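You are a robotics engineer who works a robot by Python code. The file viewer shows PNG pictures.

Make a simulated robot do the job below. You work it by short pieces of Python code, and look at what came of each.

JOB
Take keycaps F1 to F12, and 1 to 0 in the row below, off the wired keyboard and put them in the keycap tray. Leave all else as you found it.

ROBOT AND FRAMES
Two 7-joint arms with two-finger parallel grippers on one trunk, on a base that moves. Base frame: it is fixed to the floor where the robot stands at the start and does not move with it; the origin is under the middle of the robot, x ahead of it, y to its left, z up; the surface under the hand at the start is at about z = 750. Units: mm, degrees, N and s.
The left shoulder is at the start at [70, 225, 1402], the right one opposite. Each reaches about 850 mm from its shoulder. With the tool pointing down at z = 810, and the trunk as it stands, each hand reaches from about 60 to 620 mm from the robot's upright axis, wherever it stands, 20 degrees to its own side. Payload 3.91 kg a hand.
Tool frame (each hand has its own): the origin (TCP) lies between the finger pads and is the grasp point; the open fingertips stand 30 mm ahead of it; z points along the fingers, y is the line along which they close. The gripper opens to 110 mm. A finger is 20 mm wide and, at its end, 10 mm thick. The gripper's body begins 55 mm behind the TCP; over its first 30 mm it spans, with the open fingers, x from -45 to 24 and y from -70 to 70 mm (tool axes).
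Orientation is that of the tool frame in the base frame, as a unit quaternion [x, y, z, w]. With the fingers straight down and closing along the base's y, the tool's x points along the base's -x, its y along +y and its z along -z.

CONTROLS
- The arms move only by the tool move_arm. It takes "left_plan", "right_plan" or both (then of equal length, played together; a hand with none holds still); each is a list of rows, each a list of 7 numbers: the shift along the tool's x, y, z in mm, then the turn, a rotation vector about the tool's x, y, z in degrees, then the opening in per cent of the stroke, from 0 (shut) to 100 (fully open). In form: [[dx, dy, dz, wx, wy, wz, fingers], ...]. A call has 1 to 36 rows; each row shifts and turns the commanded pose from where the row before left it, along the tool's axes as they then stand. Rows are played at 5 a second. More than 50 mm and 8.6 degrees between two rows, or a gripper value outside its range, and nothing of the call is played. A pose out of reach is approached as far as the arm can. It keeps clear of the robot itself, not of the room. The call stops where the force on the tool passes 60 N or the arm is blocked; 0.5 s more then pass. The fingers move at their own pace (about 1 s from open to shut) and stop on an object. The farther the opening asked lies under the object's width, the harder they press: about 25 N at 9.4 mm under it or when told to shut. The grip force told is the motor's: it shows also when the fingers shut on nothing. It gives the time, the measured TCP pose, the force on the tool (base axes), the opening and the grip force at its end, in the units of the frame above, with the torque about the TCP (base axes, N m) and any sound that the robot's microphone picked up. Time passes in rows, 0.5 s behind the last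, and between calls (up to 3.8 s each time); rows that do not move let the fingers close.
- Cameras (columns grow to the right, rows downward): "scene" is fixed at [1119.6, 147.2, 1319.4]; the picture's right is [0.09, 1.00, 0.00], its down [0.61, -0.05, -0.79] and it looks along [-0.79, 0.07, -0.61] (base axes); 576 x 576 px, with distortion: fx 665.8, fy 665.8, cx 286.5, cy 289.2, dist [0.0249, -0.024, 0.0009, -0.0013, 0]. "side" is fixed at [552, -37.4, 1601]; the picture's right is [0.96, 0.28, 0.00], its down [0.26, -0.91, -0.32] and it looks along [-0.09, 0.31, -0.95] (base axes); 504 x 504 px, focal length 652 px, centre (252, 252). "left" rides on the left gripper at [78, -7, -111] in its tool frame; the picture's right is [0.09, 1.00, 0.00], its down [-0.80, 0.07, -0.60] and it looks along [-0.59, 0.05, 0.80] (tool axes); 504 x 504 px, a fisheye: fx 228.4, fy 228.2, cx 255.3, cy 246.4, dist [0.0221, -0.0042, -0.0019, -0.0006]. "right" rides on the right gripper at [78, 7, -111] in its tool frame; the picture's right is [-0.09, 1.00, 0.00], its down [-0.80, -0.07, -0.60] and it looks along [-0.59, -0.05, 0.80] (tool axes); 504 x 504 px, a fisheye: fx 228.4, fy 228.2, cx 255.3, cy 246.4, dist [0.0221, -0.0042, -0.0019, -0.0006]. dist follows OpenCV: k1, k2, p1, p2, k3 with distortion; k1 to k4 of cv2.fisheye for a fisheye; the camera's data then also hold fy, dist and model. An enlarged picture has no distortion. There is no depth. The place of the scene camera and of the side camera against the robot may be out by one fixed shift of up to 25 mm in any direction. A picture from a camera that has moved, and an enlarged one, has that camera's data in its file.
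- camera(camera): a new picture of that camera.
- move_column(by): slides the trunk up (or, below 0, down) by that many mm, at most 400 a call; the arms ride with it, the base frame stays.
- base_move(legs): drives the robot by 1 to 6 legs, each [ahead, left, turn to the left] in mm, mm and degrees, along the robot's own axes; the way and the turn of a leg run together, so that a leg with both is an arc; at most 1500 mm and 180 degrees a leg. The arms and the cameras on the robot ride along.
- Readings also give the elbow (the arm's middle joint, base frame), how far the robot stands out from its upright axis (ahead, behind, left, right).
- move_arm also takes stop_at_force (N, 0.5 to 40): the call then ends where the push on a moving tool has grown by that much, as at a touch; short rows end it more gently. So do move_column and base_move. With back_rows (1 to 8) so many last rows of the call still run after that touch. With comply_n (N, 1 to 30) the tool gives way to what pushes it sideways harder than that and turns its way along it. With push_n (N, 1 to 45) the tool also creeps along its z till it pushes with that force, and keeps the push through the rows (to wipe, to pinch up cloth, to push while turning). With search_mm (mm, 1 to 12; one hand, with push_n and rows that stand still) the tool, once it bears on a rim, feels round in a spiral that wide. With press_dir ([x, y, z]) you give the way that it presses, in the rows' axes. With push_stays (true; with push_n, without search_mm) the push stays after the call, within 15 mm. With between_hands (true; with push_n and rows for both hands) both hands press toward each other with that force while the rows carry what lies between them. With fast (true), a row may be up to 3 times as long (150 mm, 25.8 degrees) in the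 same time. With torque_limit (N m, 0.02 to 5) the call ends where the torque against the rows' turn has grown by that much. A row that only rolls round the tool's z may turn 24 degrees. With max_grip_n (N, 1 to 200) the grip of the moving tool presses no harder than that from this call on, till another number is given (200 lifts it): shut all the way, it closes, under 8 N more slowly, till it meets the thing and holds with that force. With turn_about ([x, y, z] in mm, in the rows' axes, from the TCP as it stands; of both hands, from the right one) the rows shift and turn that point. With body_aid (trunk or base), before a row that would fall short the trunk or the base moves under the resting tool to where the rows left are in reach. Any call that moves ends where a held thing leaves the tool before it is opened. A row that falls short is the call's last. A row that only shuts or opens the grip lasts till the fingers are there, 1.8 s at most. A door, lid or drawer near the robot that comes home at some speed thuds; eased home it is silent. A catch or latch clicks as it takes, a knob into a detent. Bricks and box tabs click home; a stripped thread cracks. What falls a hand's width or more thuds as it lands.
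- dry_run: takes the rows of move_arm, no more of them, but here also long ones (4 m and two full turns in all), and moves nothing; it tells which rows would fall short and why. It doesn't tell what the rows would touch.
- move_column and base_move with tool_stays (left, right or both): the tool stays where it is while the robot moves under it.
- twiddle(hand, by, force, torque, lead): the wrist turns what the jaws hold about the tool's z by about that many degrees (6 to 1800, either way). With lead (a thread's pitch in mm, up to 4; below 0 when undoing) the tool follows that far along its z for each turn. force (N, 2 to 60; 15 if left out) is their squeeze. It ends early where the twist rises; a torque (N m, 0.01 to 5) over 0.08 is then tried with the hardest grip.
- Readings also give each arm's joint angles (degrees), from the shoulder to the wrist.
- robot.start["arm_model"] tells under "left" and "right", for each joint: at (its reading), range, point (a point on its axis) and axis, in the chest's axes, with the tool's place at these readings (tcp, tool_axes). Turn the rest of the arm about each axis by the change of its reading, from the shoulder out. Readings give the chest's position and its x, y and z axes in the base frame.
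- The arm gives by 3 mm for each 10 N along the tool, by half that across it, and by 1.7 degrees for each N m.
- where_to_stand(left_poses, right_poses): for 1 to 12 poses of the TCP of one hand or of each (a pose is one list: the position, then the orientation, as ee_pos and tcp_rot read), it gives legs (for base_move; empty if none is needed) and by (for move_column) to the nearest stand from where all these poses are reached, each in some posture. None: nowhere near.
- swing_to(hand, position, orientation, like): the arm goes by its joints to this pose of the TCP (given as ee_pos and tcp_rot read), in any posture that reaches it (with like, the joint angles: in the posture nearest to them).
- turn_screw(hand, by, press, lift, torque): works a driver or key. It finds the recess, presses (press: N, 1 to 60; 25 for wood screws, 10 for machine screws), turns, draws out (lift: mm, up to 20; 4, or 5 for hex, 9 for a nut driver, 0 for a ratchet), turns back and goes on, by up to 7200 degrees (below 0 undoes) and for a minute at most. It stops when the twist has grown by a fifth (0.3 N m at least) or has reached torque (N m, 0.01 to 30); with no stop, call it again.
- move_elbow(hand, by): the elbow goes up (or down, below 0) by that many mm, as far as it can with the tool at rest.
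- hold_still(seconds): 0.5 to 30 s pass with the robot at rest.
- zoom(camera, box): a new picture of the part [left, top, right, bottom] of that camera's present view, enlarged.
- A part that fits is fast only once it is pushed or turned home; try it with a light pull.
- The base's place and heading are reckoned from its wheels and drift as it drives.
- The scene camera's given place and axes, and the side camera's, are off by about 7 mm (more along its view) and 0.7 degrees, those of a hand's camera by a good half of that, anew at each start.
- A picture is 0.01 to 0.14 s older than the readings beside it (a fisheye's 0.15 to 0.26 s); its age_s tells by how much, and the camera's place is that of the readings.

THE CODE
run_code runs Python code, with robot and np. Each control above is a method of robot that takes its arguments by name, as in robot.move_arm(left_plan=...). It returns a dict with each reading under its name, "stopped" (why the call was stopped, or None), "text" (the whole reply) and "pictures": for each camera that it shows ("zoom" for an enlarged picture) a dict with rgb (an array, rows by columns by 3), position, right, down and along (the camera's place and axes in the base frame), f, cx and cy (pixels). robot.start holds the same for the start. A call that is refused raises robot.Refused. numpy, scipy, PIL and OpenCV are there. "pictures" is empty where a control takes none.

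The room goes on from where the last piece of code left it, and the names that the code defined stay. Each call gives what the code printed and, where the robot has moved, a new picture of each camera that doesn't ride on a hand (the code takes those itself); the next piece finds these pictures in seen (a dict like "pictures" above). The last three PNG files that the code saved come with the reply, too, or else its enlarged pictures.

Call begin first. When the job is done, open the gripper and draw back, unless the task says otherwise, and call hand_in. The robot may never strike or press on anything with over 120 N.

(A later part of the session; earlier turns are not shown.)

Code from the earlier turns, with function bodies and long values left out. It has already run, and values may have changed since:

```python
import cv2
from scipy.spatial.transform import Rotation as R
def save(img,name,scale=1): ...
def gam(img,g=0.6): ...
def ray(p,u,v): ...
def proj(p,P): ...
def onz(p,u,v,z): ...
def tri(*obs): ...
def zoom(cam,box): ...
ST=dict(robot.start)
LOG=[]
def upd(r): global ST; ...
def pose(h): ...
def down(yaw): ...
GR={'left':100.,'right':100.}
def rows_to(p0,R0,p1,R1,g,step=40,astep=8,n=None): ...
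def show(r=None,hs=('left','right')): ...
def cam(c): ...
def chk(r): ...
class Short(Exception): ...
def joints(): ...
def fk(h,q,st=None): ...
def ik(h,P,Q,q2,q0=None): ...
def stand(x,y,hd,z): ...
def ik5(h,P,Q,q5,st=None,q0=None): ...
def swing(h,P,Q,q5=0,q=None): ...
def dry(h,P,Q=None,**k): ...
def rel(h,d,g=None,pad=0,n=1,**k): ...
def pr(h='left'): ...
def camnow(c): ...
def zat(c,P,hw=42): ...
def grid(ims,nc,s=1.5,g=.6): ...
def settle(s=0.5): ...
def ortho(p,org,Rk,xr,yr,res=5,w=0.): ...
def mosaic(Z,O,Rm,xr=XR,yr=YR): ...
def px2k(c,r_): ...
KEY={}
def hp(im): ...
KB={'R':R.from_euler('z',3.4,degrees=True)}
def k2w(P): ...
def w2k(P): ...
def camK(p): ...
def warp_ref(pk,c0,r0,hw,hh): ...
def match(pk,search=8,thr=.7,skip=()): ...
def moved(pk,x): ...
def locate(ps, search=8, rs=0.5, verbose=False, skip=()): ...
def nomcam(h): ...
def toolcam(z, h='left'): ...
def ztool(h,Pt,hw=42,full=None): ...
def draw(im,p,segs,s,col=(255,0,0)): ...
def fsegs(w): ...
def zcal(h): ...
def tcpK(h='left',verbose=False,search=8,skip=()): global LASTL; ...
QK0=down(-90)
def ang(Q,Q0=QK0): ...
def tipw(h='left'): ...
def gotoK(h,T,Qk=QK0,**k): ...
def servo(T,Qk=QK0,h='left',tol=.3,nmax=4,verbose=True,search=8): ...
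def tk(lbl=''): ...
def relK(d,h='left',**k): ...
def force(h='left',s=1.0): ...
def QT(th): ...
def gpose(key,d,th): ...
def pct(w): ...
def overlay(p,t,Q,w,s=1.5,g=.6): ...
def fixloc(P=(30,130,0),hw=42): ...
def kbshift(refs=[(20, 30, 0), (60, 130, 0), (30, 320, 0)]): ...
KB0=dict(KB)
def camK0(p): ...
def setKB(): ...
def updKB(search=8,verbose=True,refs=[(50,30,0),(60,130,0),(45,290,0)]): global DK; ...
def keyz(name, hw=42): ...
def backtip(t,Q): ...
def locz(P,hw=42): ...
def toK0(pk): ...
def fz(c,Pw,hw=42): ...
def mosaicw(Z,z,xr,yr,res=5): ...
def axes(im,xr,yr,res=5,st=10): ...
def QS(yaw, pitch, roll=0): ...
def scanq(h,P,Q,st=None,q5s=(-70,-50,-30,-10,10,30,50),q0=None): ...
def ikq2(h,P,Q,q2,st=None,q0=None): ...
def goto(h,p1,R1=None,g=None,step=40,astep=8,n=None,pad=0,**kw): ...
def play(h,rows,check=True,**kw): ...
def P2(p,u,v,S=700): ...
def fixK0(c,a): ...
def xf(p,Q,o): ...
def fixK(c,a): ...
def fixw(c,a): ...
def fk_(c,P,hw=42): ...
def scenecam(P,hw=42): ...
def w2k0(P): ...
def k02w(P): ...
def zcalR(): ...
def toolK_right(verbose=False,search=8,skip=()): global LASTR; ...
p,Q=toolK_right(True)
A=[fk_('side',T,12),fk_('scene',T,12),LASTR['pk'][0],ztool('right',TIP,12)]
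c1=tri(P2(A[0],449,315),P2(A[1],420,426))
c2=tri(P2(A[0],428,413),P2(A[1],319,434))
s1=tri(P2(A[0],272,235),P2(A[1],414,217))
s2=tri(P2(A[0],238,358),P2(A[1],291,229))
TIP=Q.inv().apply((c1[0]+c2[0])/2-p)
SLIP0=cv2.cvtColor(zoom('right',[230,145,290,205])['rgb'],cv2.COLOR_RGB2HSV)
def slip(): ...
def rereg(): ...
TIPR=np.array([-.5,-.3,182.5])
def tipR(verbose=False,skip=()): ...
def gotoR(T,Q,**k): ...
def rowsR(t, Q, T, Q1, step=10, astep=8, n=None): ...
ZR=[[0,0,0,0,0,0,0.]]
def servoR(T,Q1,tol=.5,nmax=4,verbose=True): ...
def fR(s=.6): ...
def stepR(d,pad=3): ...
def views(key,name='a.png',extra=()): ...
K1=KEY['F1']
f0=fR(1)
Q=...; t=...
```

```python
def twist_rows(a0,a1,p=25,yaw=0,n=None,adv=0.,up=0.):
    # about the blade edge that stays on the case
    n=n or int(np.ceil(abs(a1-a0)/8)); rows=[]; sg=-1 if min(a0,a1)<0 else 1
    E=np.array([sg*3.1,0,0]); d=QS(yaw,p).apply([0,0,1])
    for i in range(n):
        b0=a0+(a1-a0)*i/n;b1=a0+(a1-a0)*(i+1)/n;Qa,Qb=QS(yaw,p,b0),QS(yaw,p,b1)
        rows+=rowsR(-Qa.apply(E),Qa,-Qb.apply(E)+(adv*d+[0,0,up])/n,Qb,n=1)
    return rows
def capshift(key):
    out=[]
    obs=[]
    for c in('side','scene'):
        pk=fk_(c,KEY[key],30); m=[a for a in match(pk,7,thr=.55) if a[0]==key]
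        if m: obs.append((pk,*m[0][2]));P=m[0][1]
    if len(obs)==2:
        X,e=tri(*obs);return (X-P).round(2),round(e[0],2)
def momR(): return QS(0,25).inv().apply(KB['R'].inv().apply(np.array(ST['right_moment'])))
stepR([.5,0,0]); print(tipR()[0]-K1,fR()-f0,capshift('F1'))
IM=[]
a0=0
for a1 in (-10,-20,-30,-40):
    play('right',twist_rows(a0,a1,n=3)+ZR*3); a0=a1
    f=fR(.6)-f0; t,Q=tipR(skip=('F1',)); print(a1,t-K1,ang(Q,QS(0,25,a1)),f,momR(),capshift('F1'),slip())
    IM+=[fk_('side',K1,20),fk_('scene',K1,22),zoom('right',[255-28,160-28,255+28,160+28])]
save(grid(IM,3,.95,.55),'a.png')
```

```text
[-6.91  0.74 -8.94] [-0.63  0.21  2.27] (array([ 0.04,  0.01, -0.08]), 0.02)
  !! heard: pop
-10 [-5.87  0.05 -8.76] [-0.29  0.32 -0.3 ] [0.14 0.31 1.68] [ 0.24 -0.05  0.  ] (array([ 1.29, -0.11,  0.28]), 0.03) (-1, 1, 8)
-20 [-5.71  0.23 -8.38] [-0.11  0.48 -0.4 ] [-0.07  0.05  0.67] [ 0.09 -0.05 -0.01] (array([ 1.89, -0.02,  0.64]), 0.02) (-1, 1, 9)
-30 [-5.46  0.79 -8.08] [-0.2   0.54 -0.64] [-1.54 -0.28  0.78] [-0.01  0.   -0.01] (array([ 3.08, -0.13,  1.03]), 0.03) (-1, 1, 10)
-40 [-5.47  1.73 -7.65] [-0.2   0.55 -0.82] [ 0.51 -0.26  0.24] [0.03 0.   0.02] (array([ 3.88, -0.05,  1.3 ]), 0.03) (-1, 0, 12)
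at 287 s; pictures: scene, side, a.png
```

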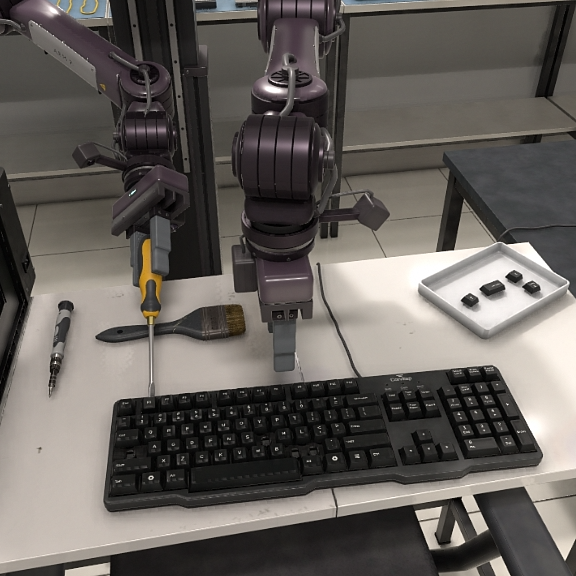

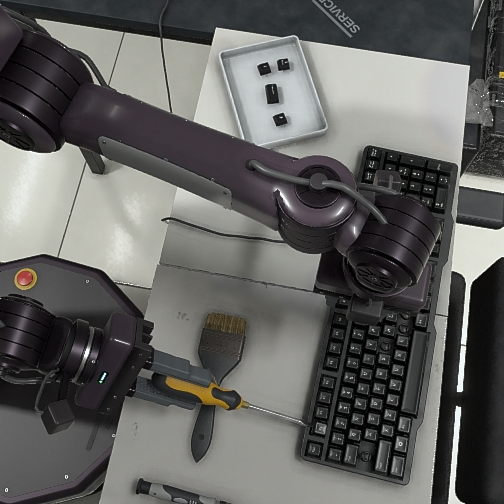

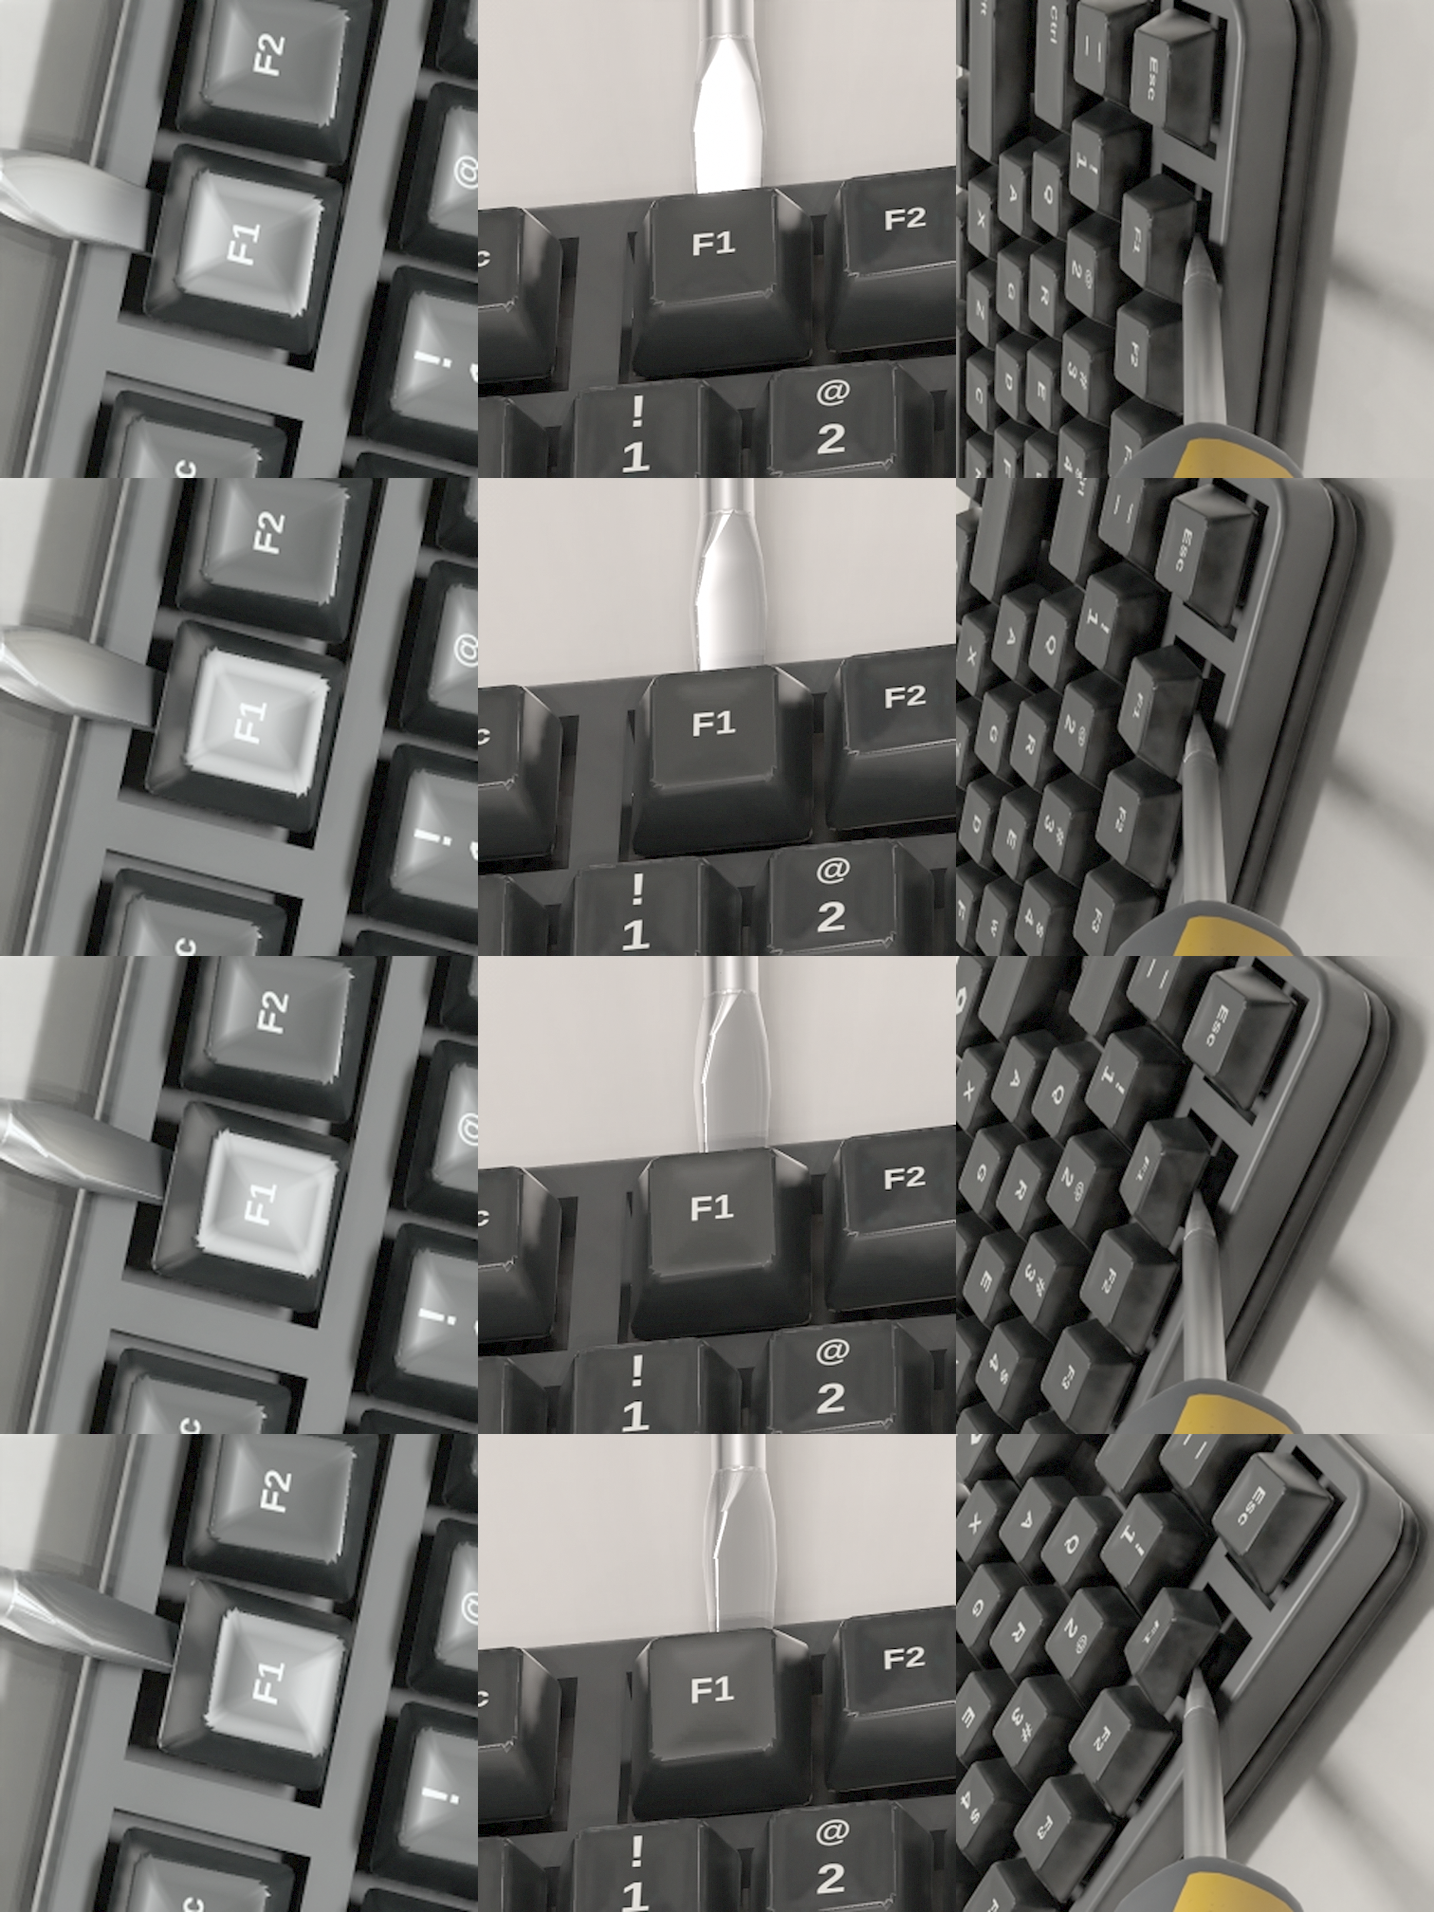

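```python
play('right',twist_rows(-40,-5,n=6)+ZR*3); print(capshift('F1'))
d25=QS(0,25).apply([0,0,1])
relK(-d25*12+[0,0,1],h='right',n=4,pad=2); print(capshift('F1'))
t,Q=tipR(); play('right',rowsR(t,Q,K1+[-60,0,20],QS(0,25),step=15)+ZR*2); print(capshift('F1')); updKB()
views('F1')
```

```text
(array([ 1.7 , -0.09, -0.02]), 0.03)
(array([ 1.38, -0.11, -0.29]), 0.03)
(array([ 1.38, -0.11, -0.29]), 0.03)
kb: n 43 res 0.02 step [ 0.84 -0.09  0.12] total [ 6.24  0.79 -1.07]
at 291 s; pictures: scene, side, a.png
```

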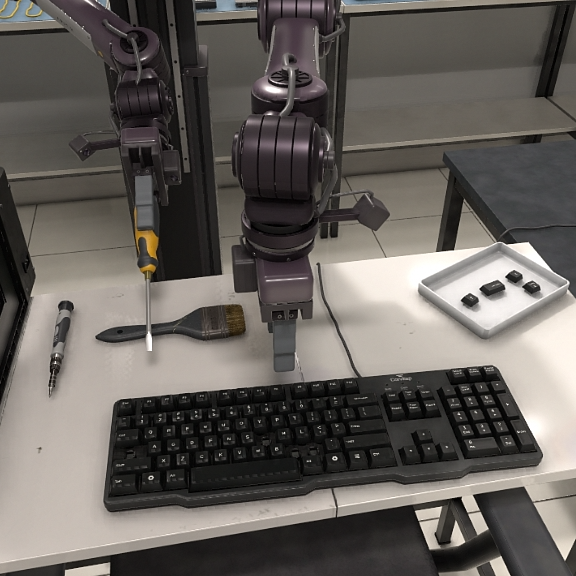

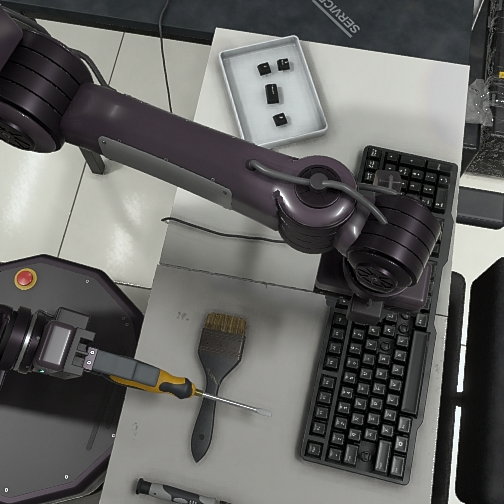

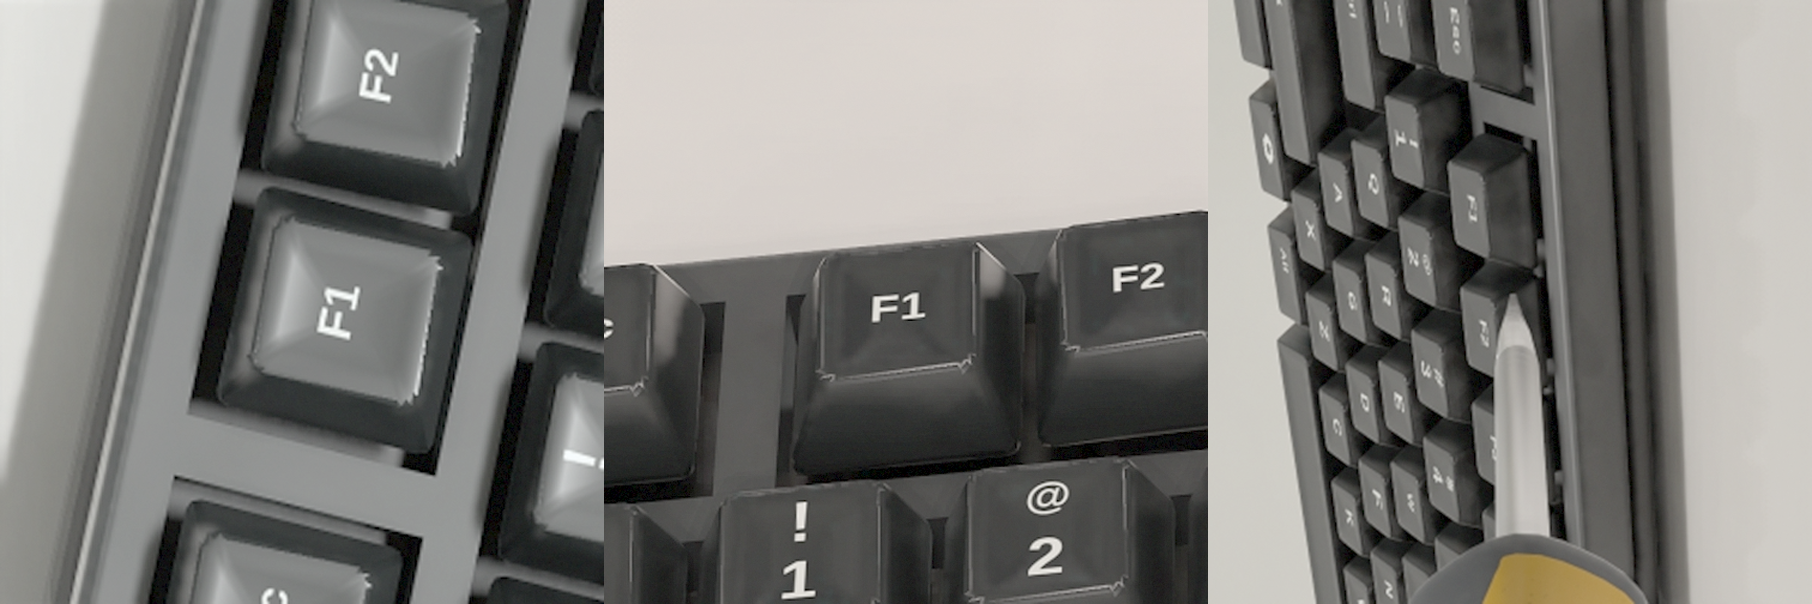

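```python
TH=10
G,w=gpose('F1',2.0,TH); G=G+[.4,0,0]
gotoK('left',G+[0,0,30],QT(TH),g=pct(18.6),pad=3,max_grip_n=200); joints(); pr()
servo(G+[0,0,7],QT(TH),tol=.5)
t,Q=servo(G,QT(TH),tol=.45); print(force(),keyz('F1'),keyz('1'),keyz('2'),ST['left_gripper_width'])
ims=[ztool('left',[10,0,30],30)]
rel('left',[0,0,0],g=pct(13.5),pad=8,max_grip_n=3); print('w',ST['left_gripper_width'],'g',ST['left_grasp_force'],force(),keyz('F1'))
ims.append(ztool('left',[10,0,30],30))
relK([0,0,3],n=2,pad=2); print('w',ST['left_gripper_width'],'g',ST['left_grasp_force'],force(),keyz('F1'))
ims.append(ztool('left',[10,0,30],30)); ims.append(zoom('right',[255-28,160-28,255+28,160+28]))
save(grid(ims,2,1.4),'a.png')
```

```text
left [24.1, -8.0, -28.1, 59.2, 3.5, -75.4, -62.3] elbow [267.9, 178.3, 1078.8]
  right [-33.5, -1.2, -44.3, 96.6, 41.1, 4.1, -96.9] elbow [-21.6, -200.3, 1082.4]
292.9 [618.8, 16.5, 834.2] [0.692, 0.716, 0.064, 0.06] F [0.3, 0.4, 0.7] w 18.7 g 0.1 chest [63.2, 7.4, 1341.4] None
  tip [-0.21 23.14 29.42] ang [ 0.29  0.07 -0.27]
  tip [ 0.43 27.58  3.12] ang [ 0.15  0.12 -0.3 ]
  tip [ 0.58 25.23  2.98] ang [ 0.23  0.1  -0.3 ]
  tip [ 0.54 26.35  3.15] ang [ 0.18  0.13 -0.31]
  tip [-0.58 26.16  3.4 ] ang [-0.37 -0.25  0.2 ]
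  tip [-0.57 26.16  3.4 ] ang [-0.37 -0.25  0.21]
  tip [ 1.18 25.   -3.04] ang [0.18 0.2  0.2 ]
  tip [-2.93 26.59 -3.99] ang [ 0.15  0.22 -0.2 ]
  tip [-1.25 25.6  -3.82] ang [ 0.15  0.38 -0.17]
  tip [ 0.56 25.27 -2.52] ang [ 0.13 -0.05 -0.24]
[-0.04 -0.01  0.2 ] [-0.51 -0.   -0.57] [0.01 0.   0.17] [0.01 0.   0.01] 18.7
w 13.7 g 0.2 [0.04 0.13 0.28] [ 1.34 -0.   -1.44]
w 13.7 g 0.1 [-0.16 -0.03  0.19] [ 1.01 -0.   -0.42]
at 307 s; pictures: scene, side, a.png
```

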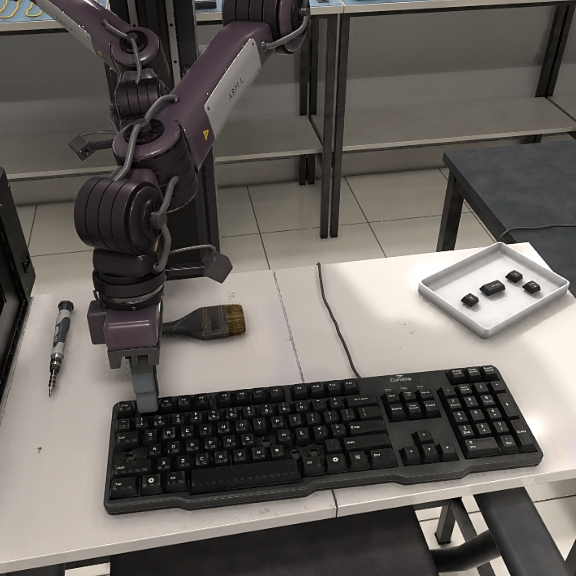

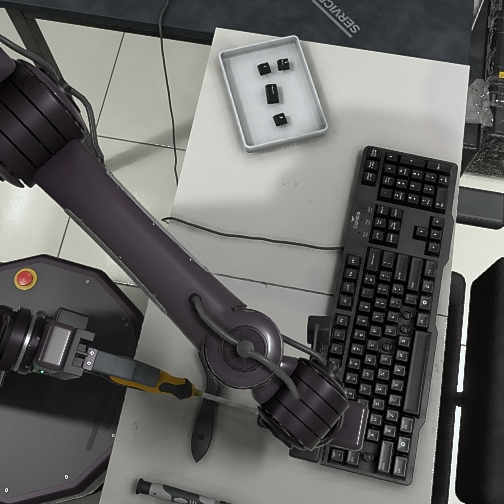

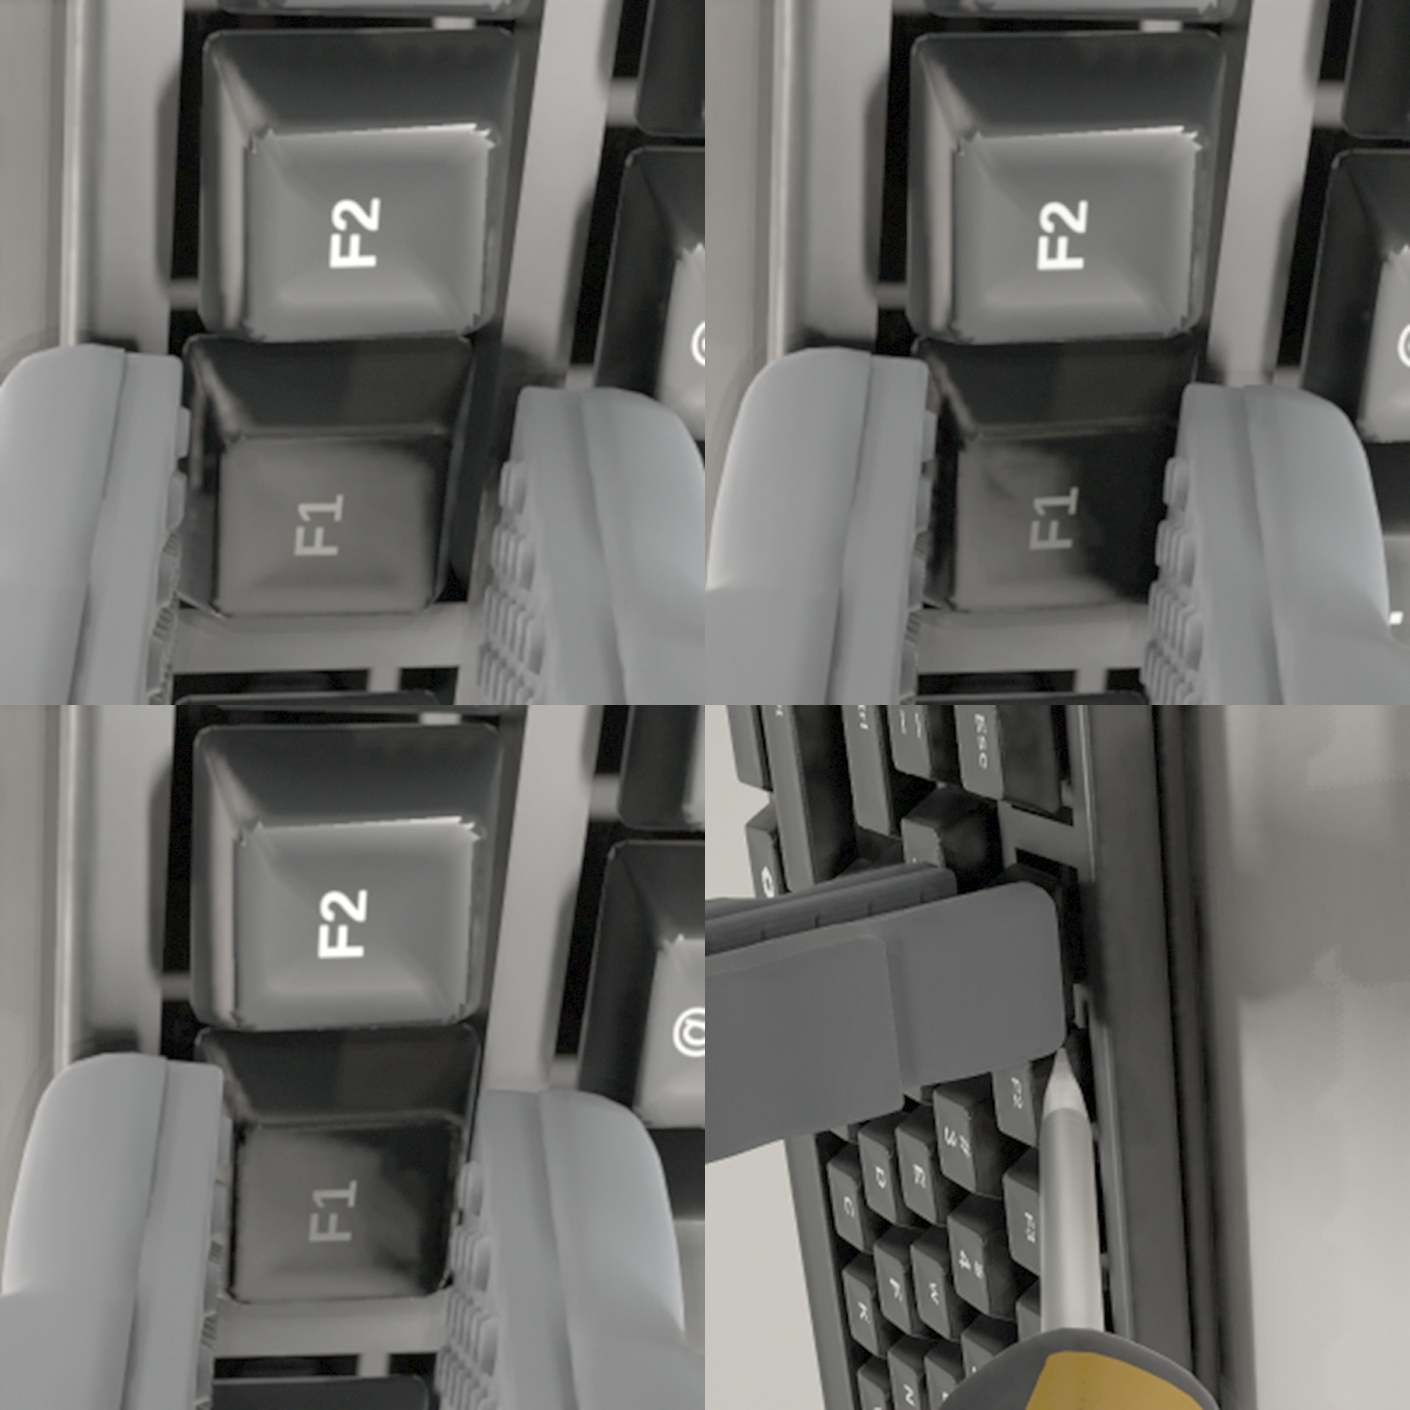

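```python
relK([0,0,12],pad=2); updKB()
for r_ in LOG[-16:]: print(r_['time'],r_['left_ee_pos'],r_['left_ft_force'],r_['left_gripper_width'],r_['chest position'],r_['left_joint angles'])
save(np.zeros((8,8,3)),'a.png')
```

```text
kb: n 42 res 0.02 step [ 3.25 -0.48  0.49] total [ 9.47  0.26 -0.58]
291.4 [628.0, 164.9, 874.6] [-0.1, 0.1, 0.5] 48.5 [63.3, 5.6, 1340.4] [23.2, -2.8, -6.1, 68.6, -4.7, -91.6, -76.4]
292.9 [618.8, 16.5, 834.2] [0.3, 0.4, 0.7] 18.7 [63.2, 7.4, 1341.4] [24.1, -8.0, -28.1, 59.2, 3.5, -75.4, -62.3]
294.0 [619.5, 21.2, 808.8] [-0.2, 0.7, 0.2] 18.7 [63.0, 7.0, 1341.4] [25.0, -8.4, -27.5, 53.5, 2.9, -70.7, -62.1]
294.9 [619.6, 17.2, 807.4] [0.2, 0.0, -0.2] 18.7 [63.1, 7.0, 1341.4] [25.2, -8.7, -27.7, 53.1, 3.0, -70.6, -61.9]
295.8 [620.2, 19.0, 808.0] [0.3, 0.3, 1.4] 18.7 [63.2, 6.9, 1341.4] [25.1, -8.6, -27.6, 53.3, 2.9, -70.7, -62.0]
296.7 [619.4, 19.2, 808.6] [1.4, 0.0, -0.5] 18.7 [63.2, 6.9, 1341.4] [24.4, -8.4, -27.4, 54.3, 3.0, -70.4, -61.8]
297.6 [620.1, 17.5, 801.6] [-0.5, -1.1, 1.3] 18.8 [63.0, 7.0, 1341.4] [25.8, -9.1, -27.6, 51.0, 3.1, -69.4, -61.5]
298.5 [617.3, 19.8, 800.7] [1.1, -0.1, 0.5] 18.8 [63.2, 6.9, 1341.3] [25.5, -8.9, -27.6, 51.5, 3.1, -69.5, -61.5]
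299.5 [620.3, 18.5, 801.0] [-0.7, 0.1, -0.5] 18.6 [63.0, 7.0, 1341.3] [26.0, -9.2, -27.5, 50.6, 3.0, -69.3, -61.5]
300.4 [623.5, 18.0, 802.9] [0.7, -0.2, -0.7] 18.7 [63.2, 6.9, 1341.4] [26.1, -9.1, -27.6, 50.8, 3.1, -69.1, -61.4]
301.4 [623.5, 18.2, 802.8] [0.7, 0.1, 0.4] 18.7 [63.2, 6.9, 1341.4] [26.1, -9.1, -27.6, 50.8, 3.1, -69.1, -61.4]
303.6 [623.2, 18.5, 803.0] [0.1, -0.1, -0.6] 13.7 [63.1, 6.9, 1341.4] [26.0, -9.0, -27.7, 51.0, 3.1, -69.1, -61.4]
304.6 [623.2, 18.4, 803.0] [0.4, -0.4, 0.6] 13.7 [63.1, 6.9, 1341.4] [26.0, -9.0, -27.7, 51.0, 3.1, -69.1, -61.4]
305.5 [622.8, 19.6, 805.2] [0.8, -0.2, -0.3] 13.7 [63.2, 7.0, 1341.3] [25.7, -8.8, -27.7, 51.9, 3.0, -69.8, -61.4]
306.6 [622.8, 19.4, 805.3] [-0.7, 0.1, 0.4] 13.7 [63.2, 7.0, 1341.4] [25.8, -8.8, -27.7, 51.9, 3.1, -69.8, -61.4]
307.4 [624.0, 20.7, 816.2] [-0.1, 0.1, -0.8] 13.7 [63.3, 7.0, 1341.3] [25.3, -8.3, -27.7, 54.7, 2.9, -72.0, -61.5]
at 307 s; pictures: scene, side, a.png
```

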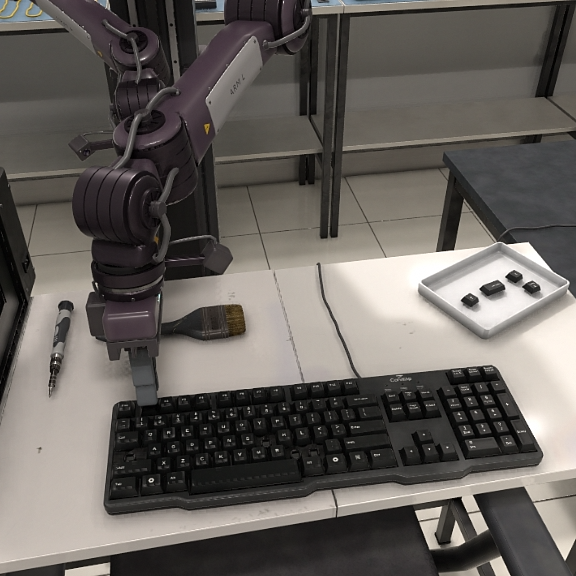

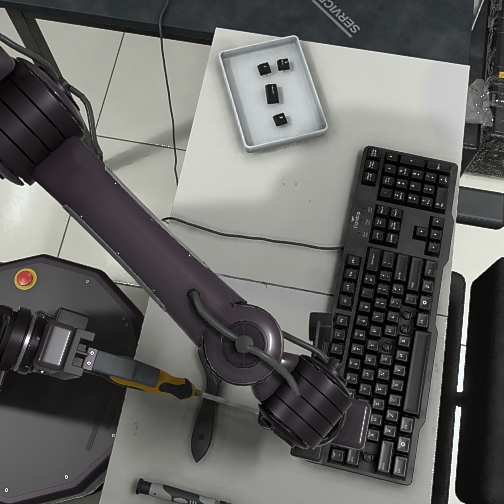

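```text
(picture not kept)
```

```python
def servo(T,Qk=QK0,h='left',tol=.5,nmax=4,verbose=True,search=8,skip=(),gain=1.):
    for i in range(nmax+1):
        t,Q=tcpK(h,search=search,skip=skip); e=np.array(T)-t; a=ang(Q,Qk)
        if verbose: print('  tip',t,'ang',a)
        if ((np.abs(e)<tol).all() and np.abs(a).max()<1.2) or i==nmax: return t,Q
        Q1=Qk if np.abs(a).max()>1.0 else Q
        p0=t-Q.apply([0,0,30]);p1=t+gain*e-Q1.apply([0,0,30])
        rows=rows_to(p0,Q,p1,Q1,GR[h],step=8,astep=4)
        if len(rows)<2: rows=rows_to(p0,Q,p1,Q1,GR[h],n=2)
        play(h,rows+[[0,0,0,0,0,0,float(GR[h])]]*4,check=np.linalg.norm(e)>5)
def dragback(Y,dx,dy=0,N=12):
    gotoK('left',[-21.5,Y,20],QK0,g=0,pad=3,max_grip_n=10)
    t,Q=servo([-21.7,Y,-3],tol=.7,verbose=False); f0=force(s=.6)
    relK([0,0,-8.5-t[2]-N*.3],n=6,pad=2); print('press',force(s=.6)-f0,tcpK()[0])
    relK([dx,dy,0],n=max(4,int(abs(dx)/1.2)),pad=2); print('drag',force(s=.6)-f0)
    relK([1.0,0,N*.3],n=2); relK([0,0,25],n=2,pad=1); updKB(16)
relK([0,0,15],pad=0)
dragback(190,-14)
save(np.zeros((8,8,3)),'a.png')
```

```text
press [-2.9  -0.39  8.91] [-21.9 190.4  -8.5]
drag [ 4.24 -0.47  6.11]
kb: n 38 res 0.01 step [-14.54  -0.04  -0.91] total [-5.06  0.36 -1.49]
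at 321 s; pictures: scene, side, a.png
```

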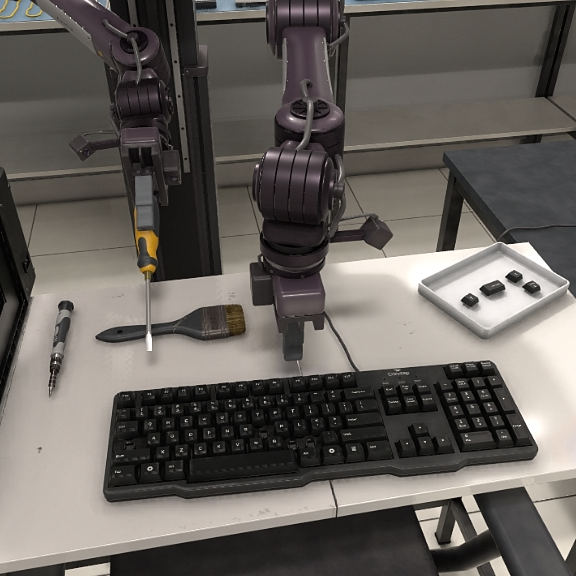

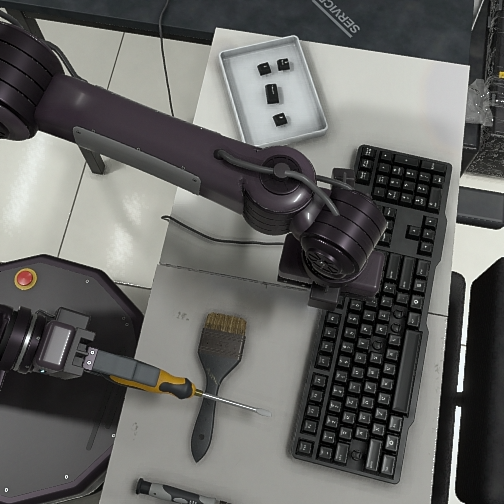

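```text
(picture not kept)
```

```python
def insert(key,yaw=0,dy=0.5,verbose=True,xs=-7.5):
    K=KEY[key]; Q0=QS(yaw,25); sk=(key,)
    t,Q=tipR(); 
    A=K+[-15,dy-7*np.tan(np.radians(yaw)),1]
    if np.linalg.norm(t-A)>3: play('right',rowsR(t,Q,A,Q0,step=15)+ZR*4)
    t,Q=servoR(K+[-12.3,dy-4*np.tan(np.radians(yaw)),-5.5],Q0,tol=np.array([.9,1.,1.2]),verbose=False)
    f0=fR(.8)
    stepR([0,0,K[2]-7.65-t[2]-1.0],pad=3); f=fR(.8)-f0; t,Q=tipR(skip=sk)
    if verbose: print('  rest',t-K,f)
    for i in range(3):
        if t[2]<-7.45 and f[2]>.45: break
        stepR([0,0,-.7]); f=fR(.8)-f0; t,Q=tipR(skip=sk)
        if verbose: print('  rest',t-K,f)
    for i in range(5):
        e=xs-(t-K)[0]
        if e<.35: break
        d=e-.9 if e>2 else e
        dz=-.42*max(0,min(d,(t-K)[0]+d+10))
        relK([d,np.clip(dy-(t-K)[1],-.7,.7),dz],h='right',n=3,pad=3); f=fR(.6)-f0; t,Q=tipR(skip=sk)
        if verbose: print('  in  ',t-K,f)
        if f[0]<-1.5: break
    return t,Q,f0
print(capshift('F1'))
t,Q,f0=insert('F1'); print(capshift('F1'))
IM=[]
for T in ([-6.3,.3,-6],[-4.8,.3,-3.2],[-3.0,.3,-.6]):
    t,Q=tipR(skip=('F1',)); play('right',rowsR(t,Q,K1+T+([0,0,1] if not IM else 0),Q,n=4)+ZR*3)
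    t,Q=tipR(skip=('F1',)); print(t-K1,fR()-f0,capshift('F1'))
    IM+=[fk_('side',K1,20),fk_('scene',K1,22),zoom('right',[255-28,160-28,255+28,160+28])]
save(grid(IM,3,1.1,.55),'a.png'); updKB()
```

```text
(array([ 0.57,  0.31, -0.29]), 0.02)
  rest [-11.28   0.26  -7.93] [-0.   -0.12  0.53]
  in   [-8.66  0.94 -8.39] [0.48 0.08 0.72]
  in   [-7.13 -0.24 -8.84] [ 0.06 -0.6   0.68]
(array([ 0.57,  0.31, -0.29]), 0.02)
[-6.65  1.21 -5.84] [-0.45 -0.25  0.09] (array([2.46, 0.32, 1.02]), 0.03)
[-5.09 -0.17 -2.25] [-0.28 -0.18  0.07] (array([5.05, 0.22, 1.8 ]), 0.03)
[-2.62  0.92 -0.09] [ 0.18  0.08 -0.03] None
kb: n 43 res 0.02 step [ 0.01 -0.01  0.  ] total [-5.06  0.35 -1.49]
at 337 s; pictures: scene, side, a.png
```

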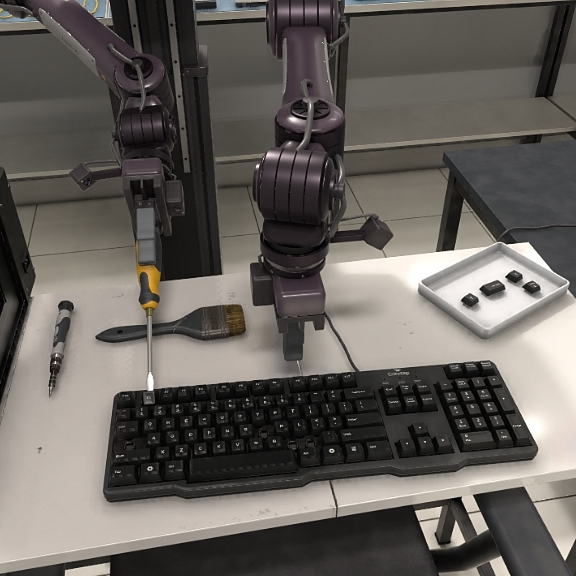

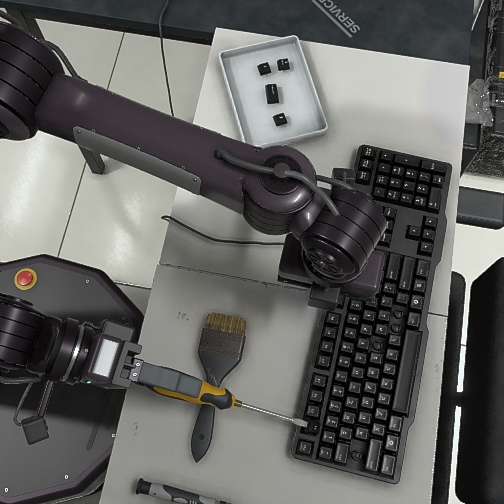

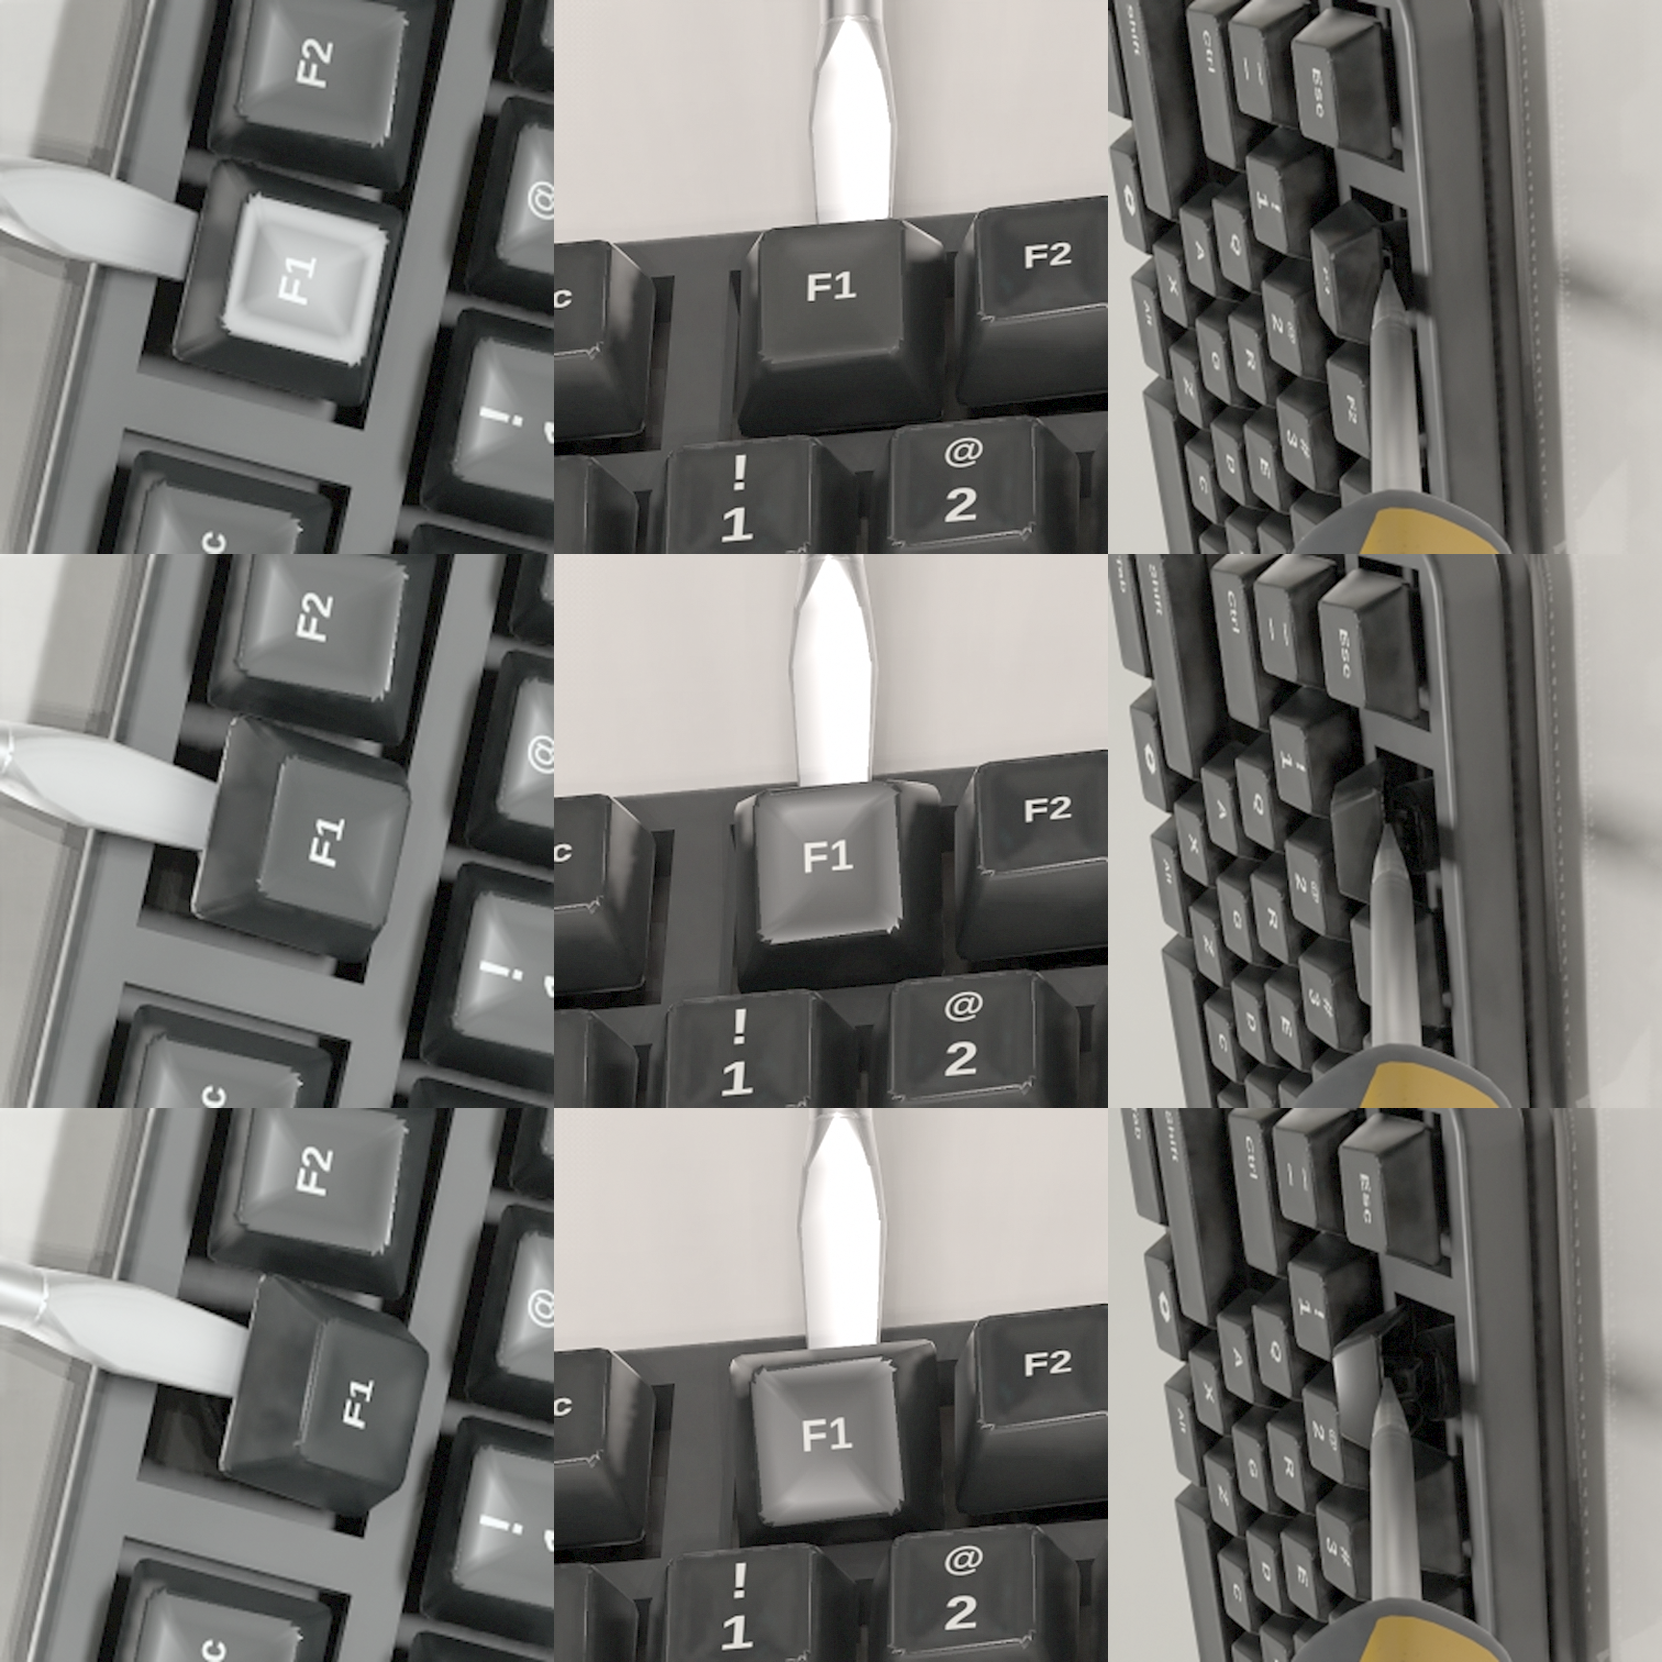

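```python
print(tri(P2(IM[6],262,167,554),P2(IM[7],380,235,554))[0]-K1,tri(P2(IM[6],220,370,554),P2(IM[7],178,252,554))[0]-K1)
print(tri(P2(IM[3],235,163,554),P2(IM[4],384,230,554))[0]-K1,tri(P2(IM[3],193,364,554),P2(IM[4],182,247,554))[0]-K1)
QY=down(0)
T=K1+[1,0,35]; Qw=KB['R']*QY; Pw=k2w(T)-Qw.apply([0,0,30])
for q5 in(-30,0,20): print(ik5('left',Pw,Qw,q5))
print(dry('left',Pw,Qw))
P1=k2w([0,130,60])-Qw.apply([0,0,30]); print(dry('left',P1,Qw))
swing('left',P1,Qw,0); joints(); print(dry('left',Pw,Qw))
save(gam(cam('left')['rgb'],.7),'a.png',2)
```

```text
[-3.5   8.95  0.56] [-3.37 -8.86  0.69]
[-5.82  8.95 -1.28] [-5.68 -8.84 -1.12]
(array([ 33.57,  -8.53, -21.25,  47.31, -30.  , -80.24,  53.79]), np.float64(7.675617606257512e-27), array([ 309.75,  178.48, 1104.13]))
(array([ 29.35, -12.03, -20.38,  51.28,   0.  , -82.8 ,  25.37]), np.float64(8.267081619083281e-27), array([ 290.13,  160.87, 1094.82]))
(array([ 29.4 , -15.22, -19.84,  49.56,  20.  , -81.77,   6.69]), np.float64(1.7420256774304442e-26), array([ 288.28,  144.88, 1098.74]))
every row is in reach
every row is in reach
like [ 21.69  -4.68 -11.65  68.63   0.   -90.8   14.37] 6.576641267590205e-26 [ 259.43  201.77 1069.84]
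  left [21.2, -5.2, -13.3, 69.3, 11.0, -90.7, 5.2] elbow [257.8, 201.5, 1069.5]
  right [-26.0, -4.5, -40.9, 88.9, 38.8, 2.5, -94.3] elbow [10.9, -181.5, 1066.7]
every row is in reach
at 339 s; pictures: scene, side, a.png
```

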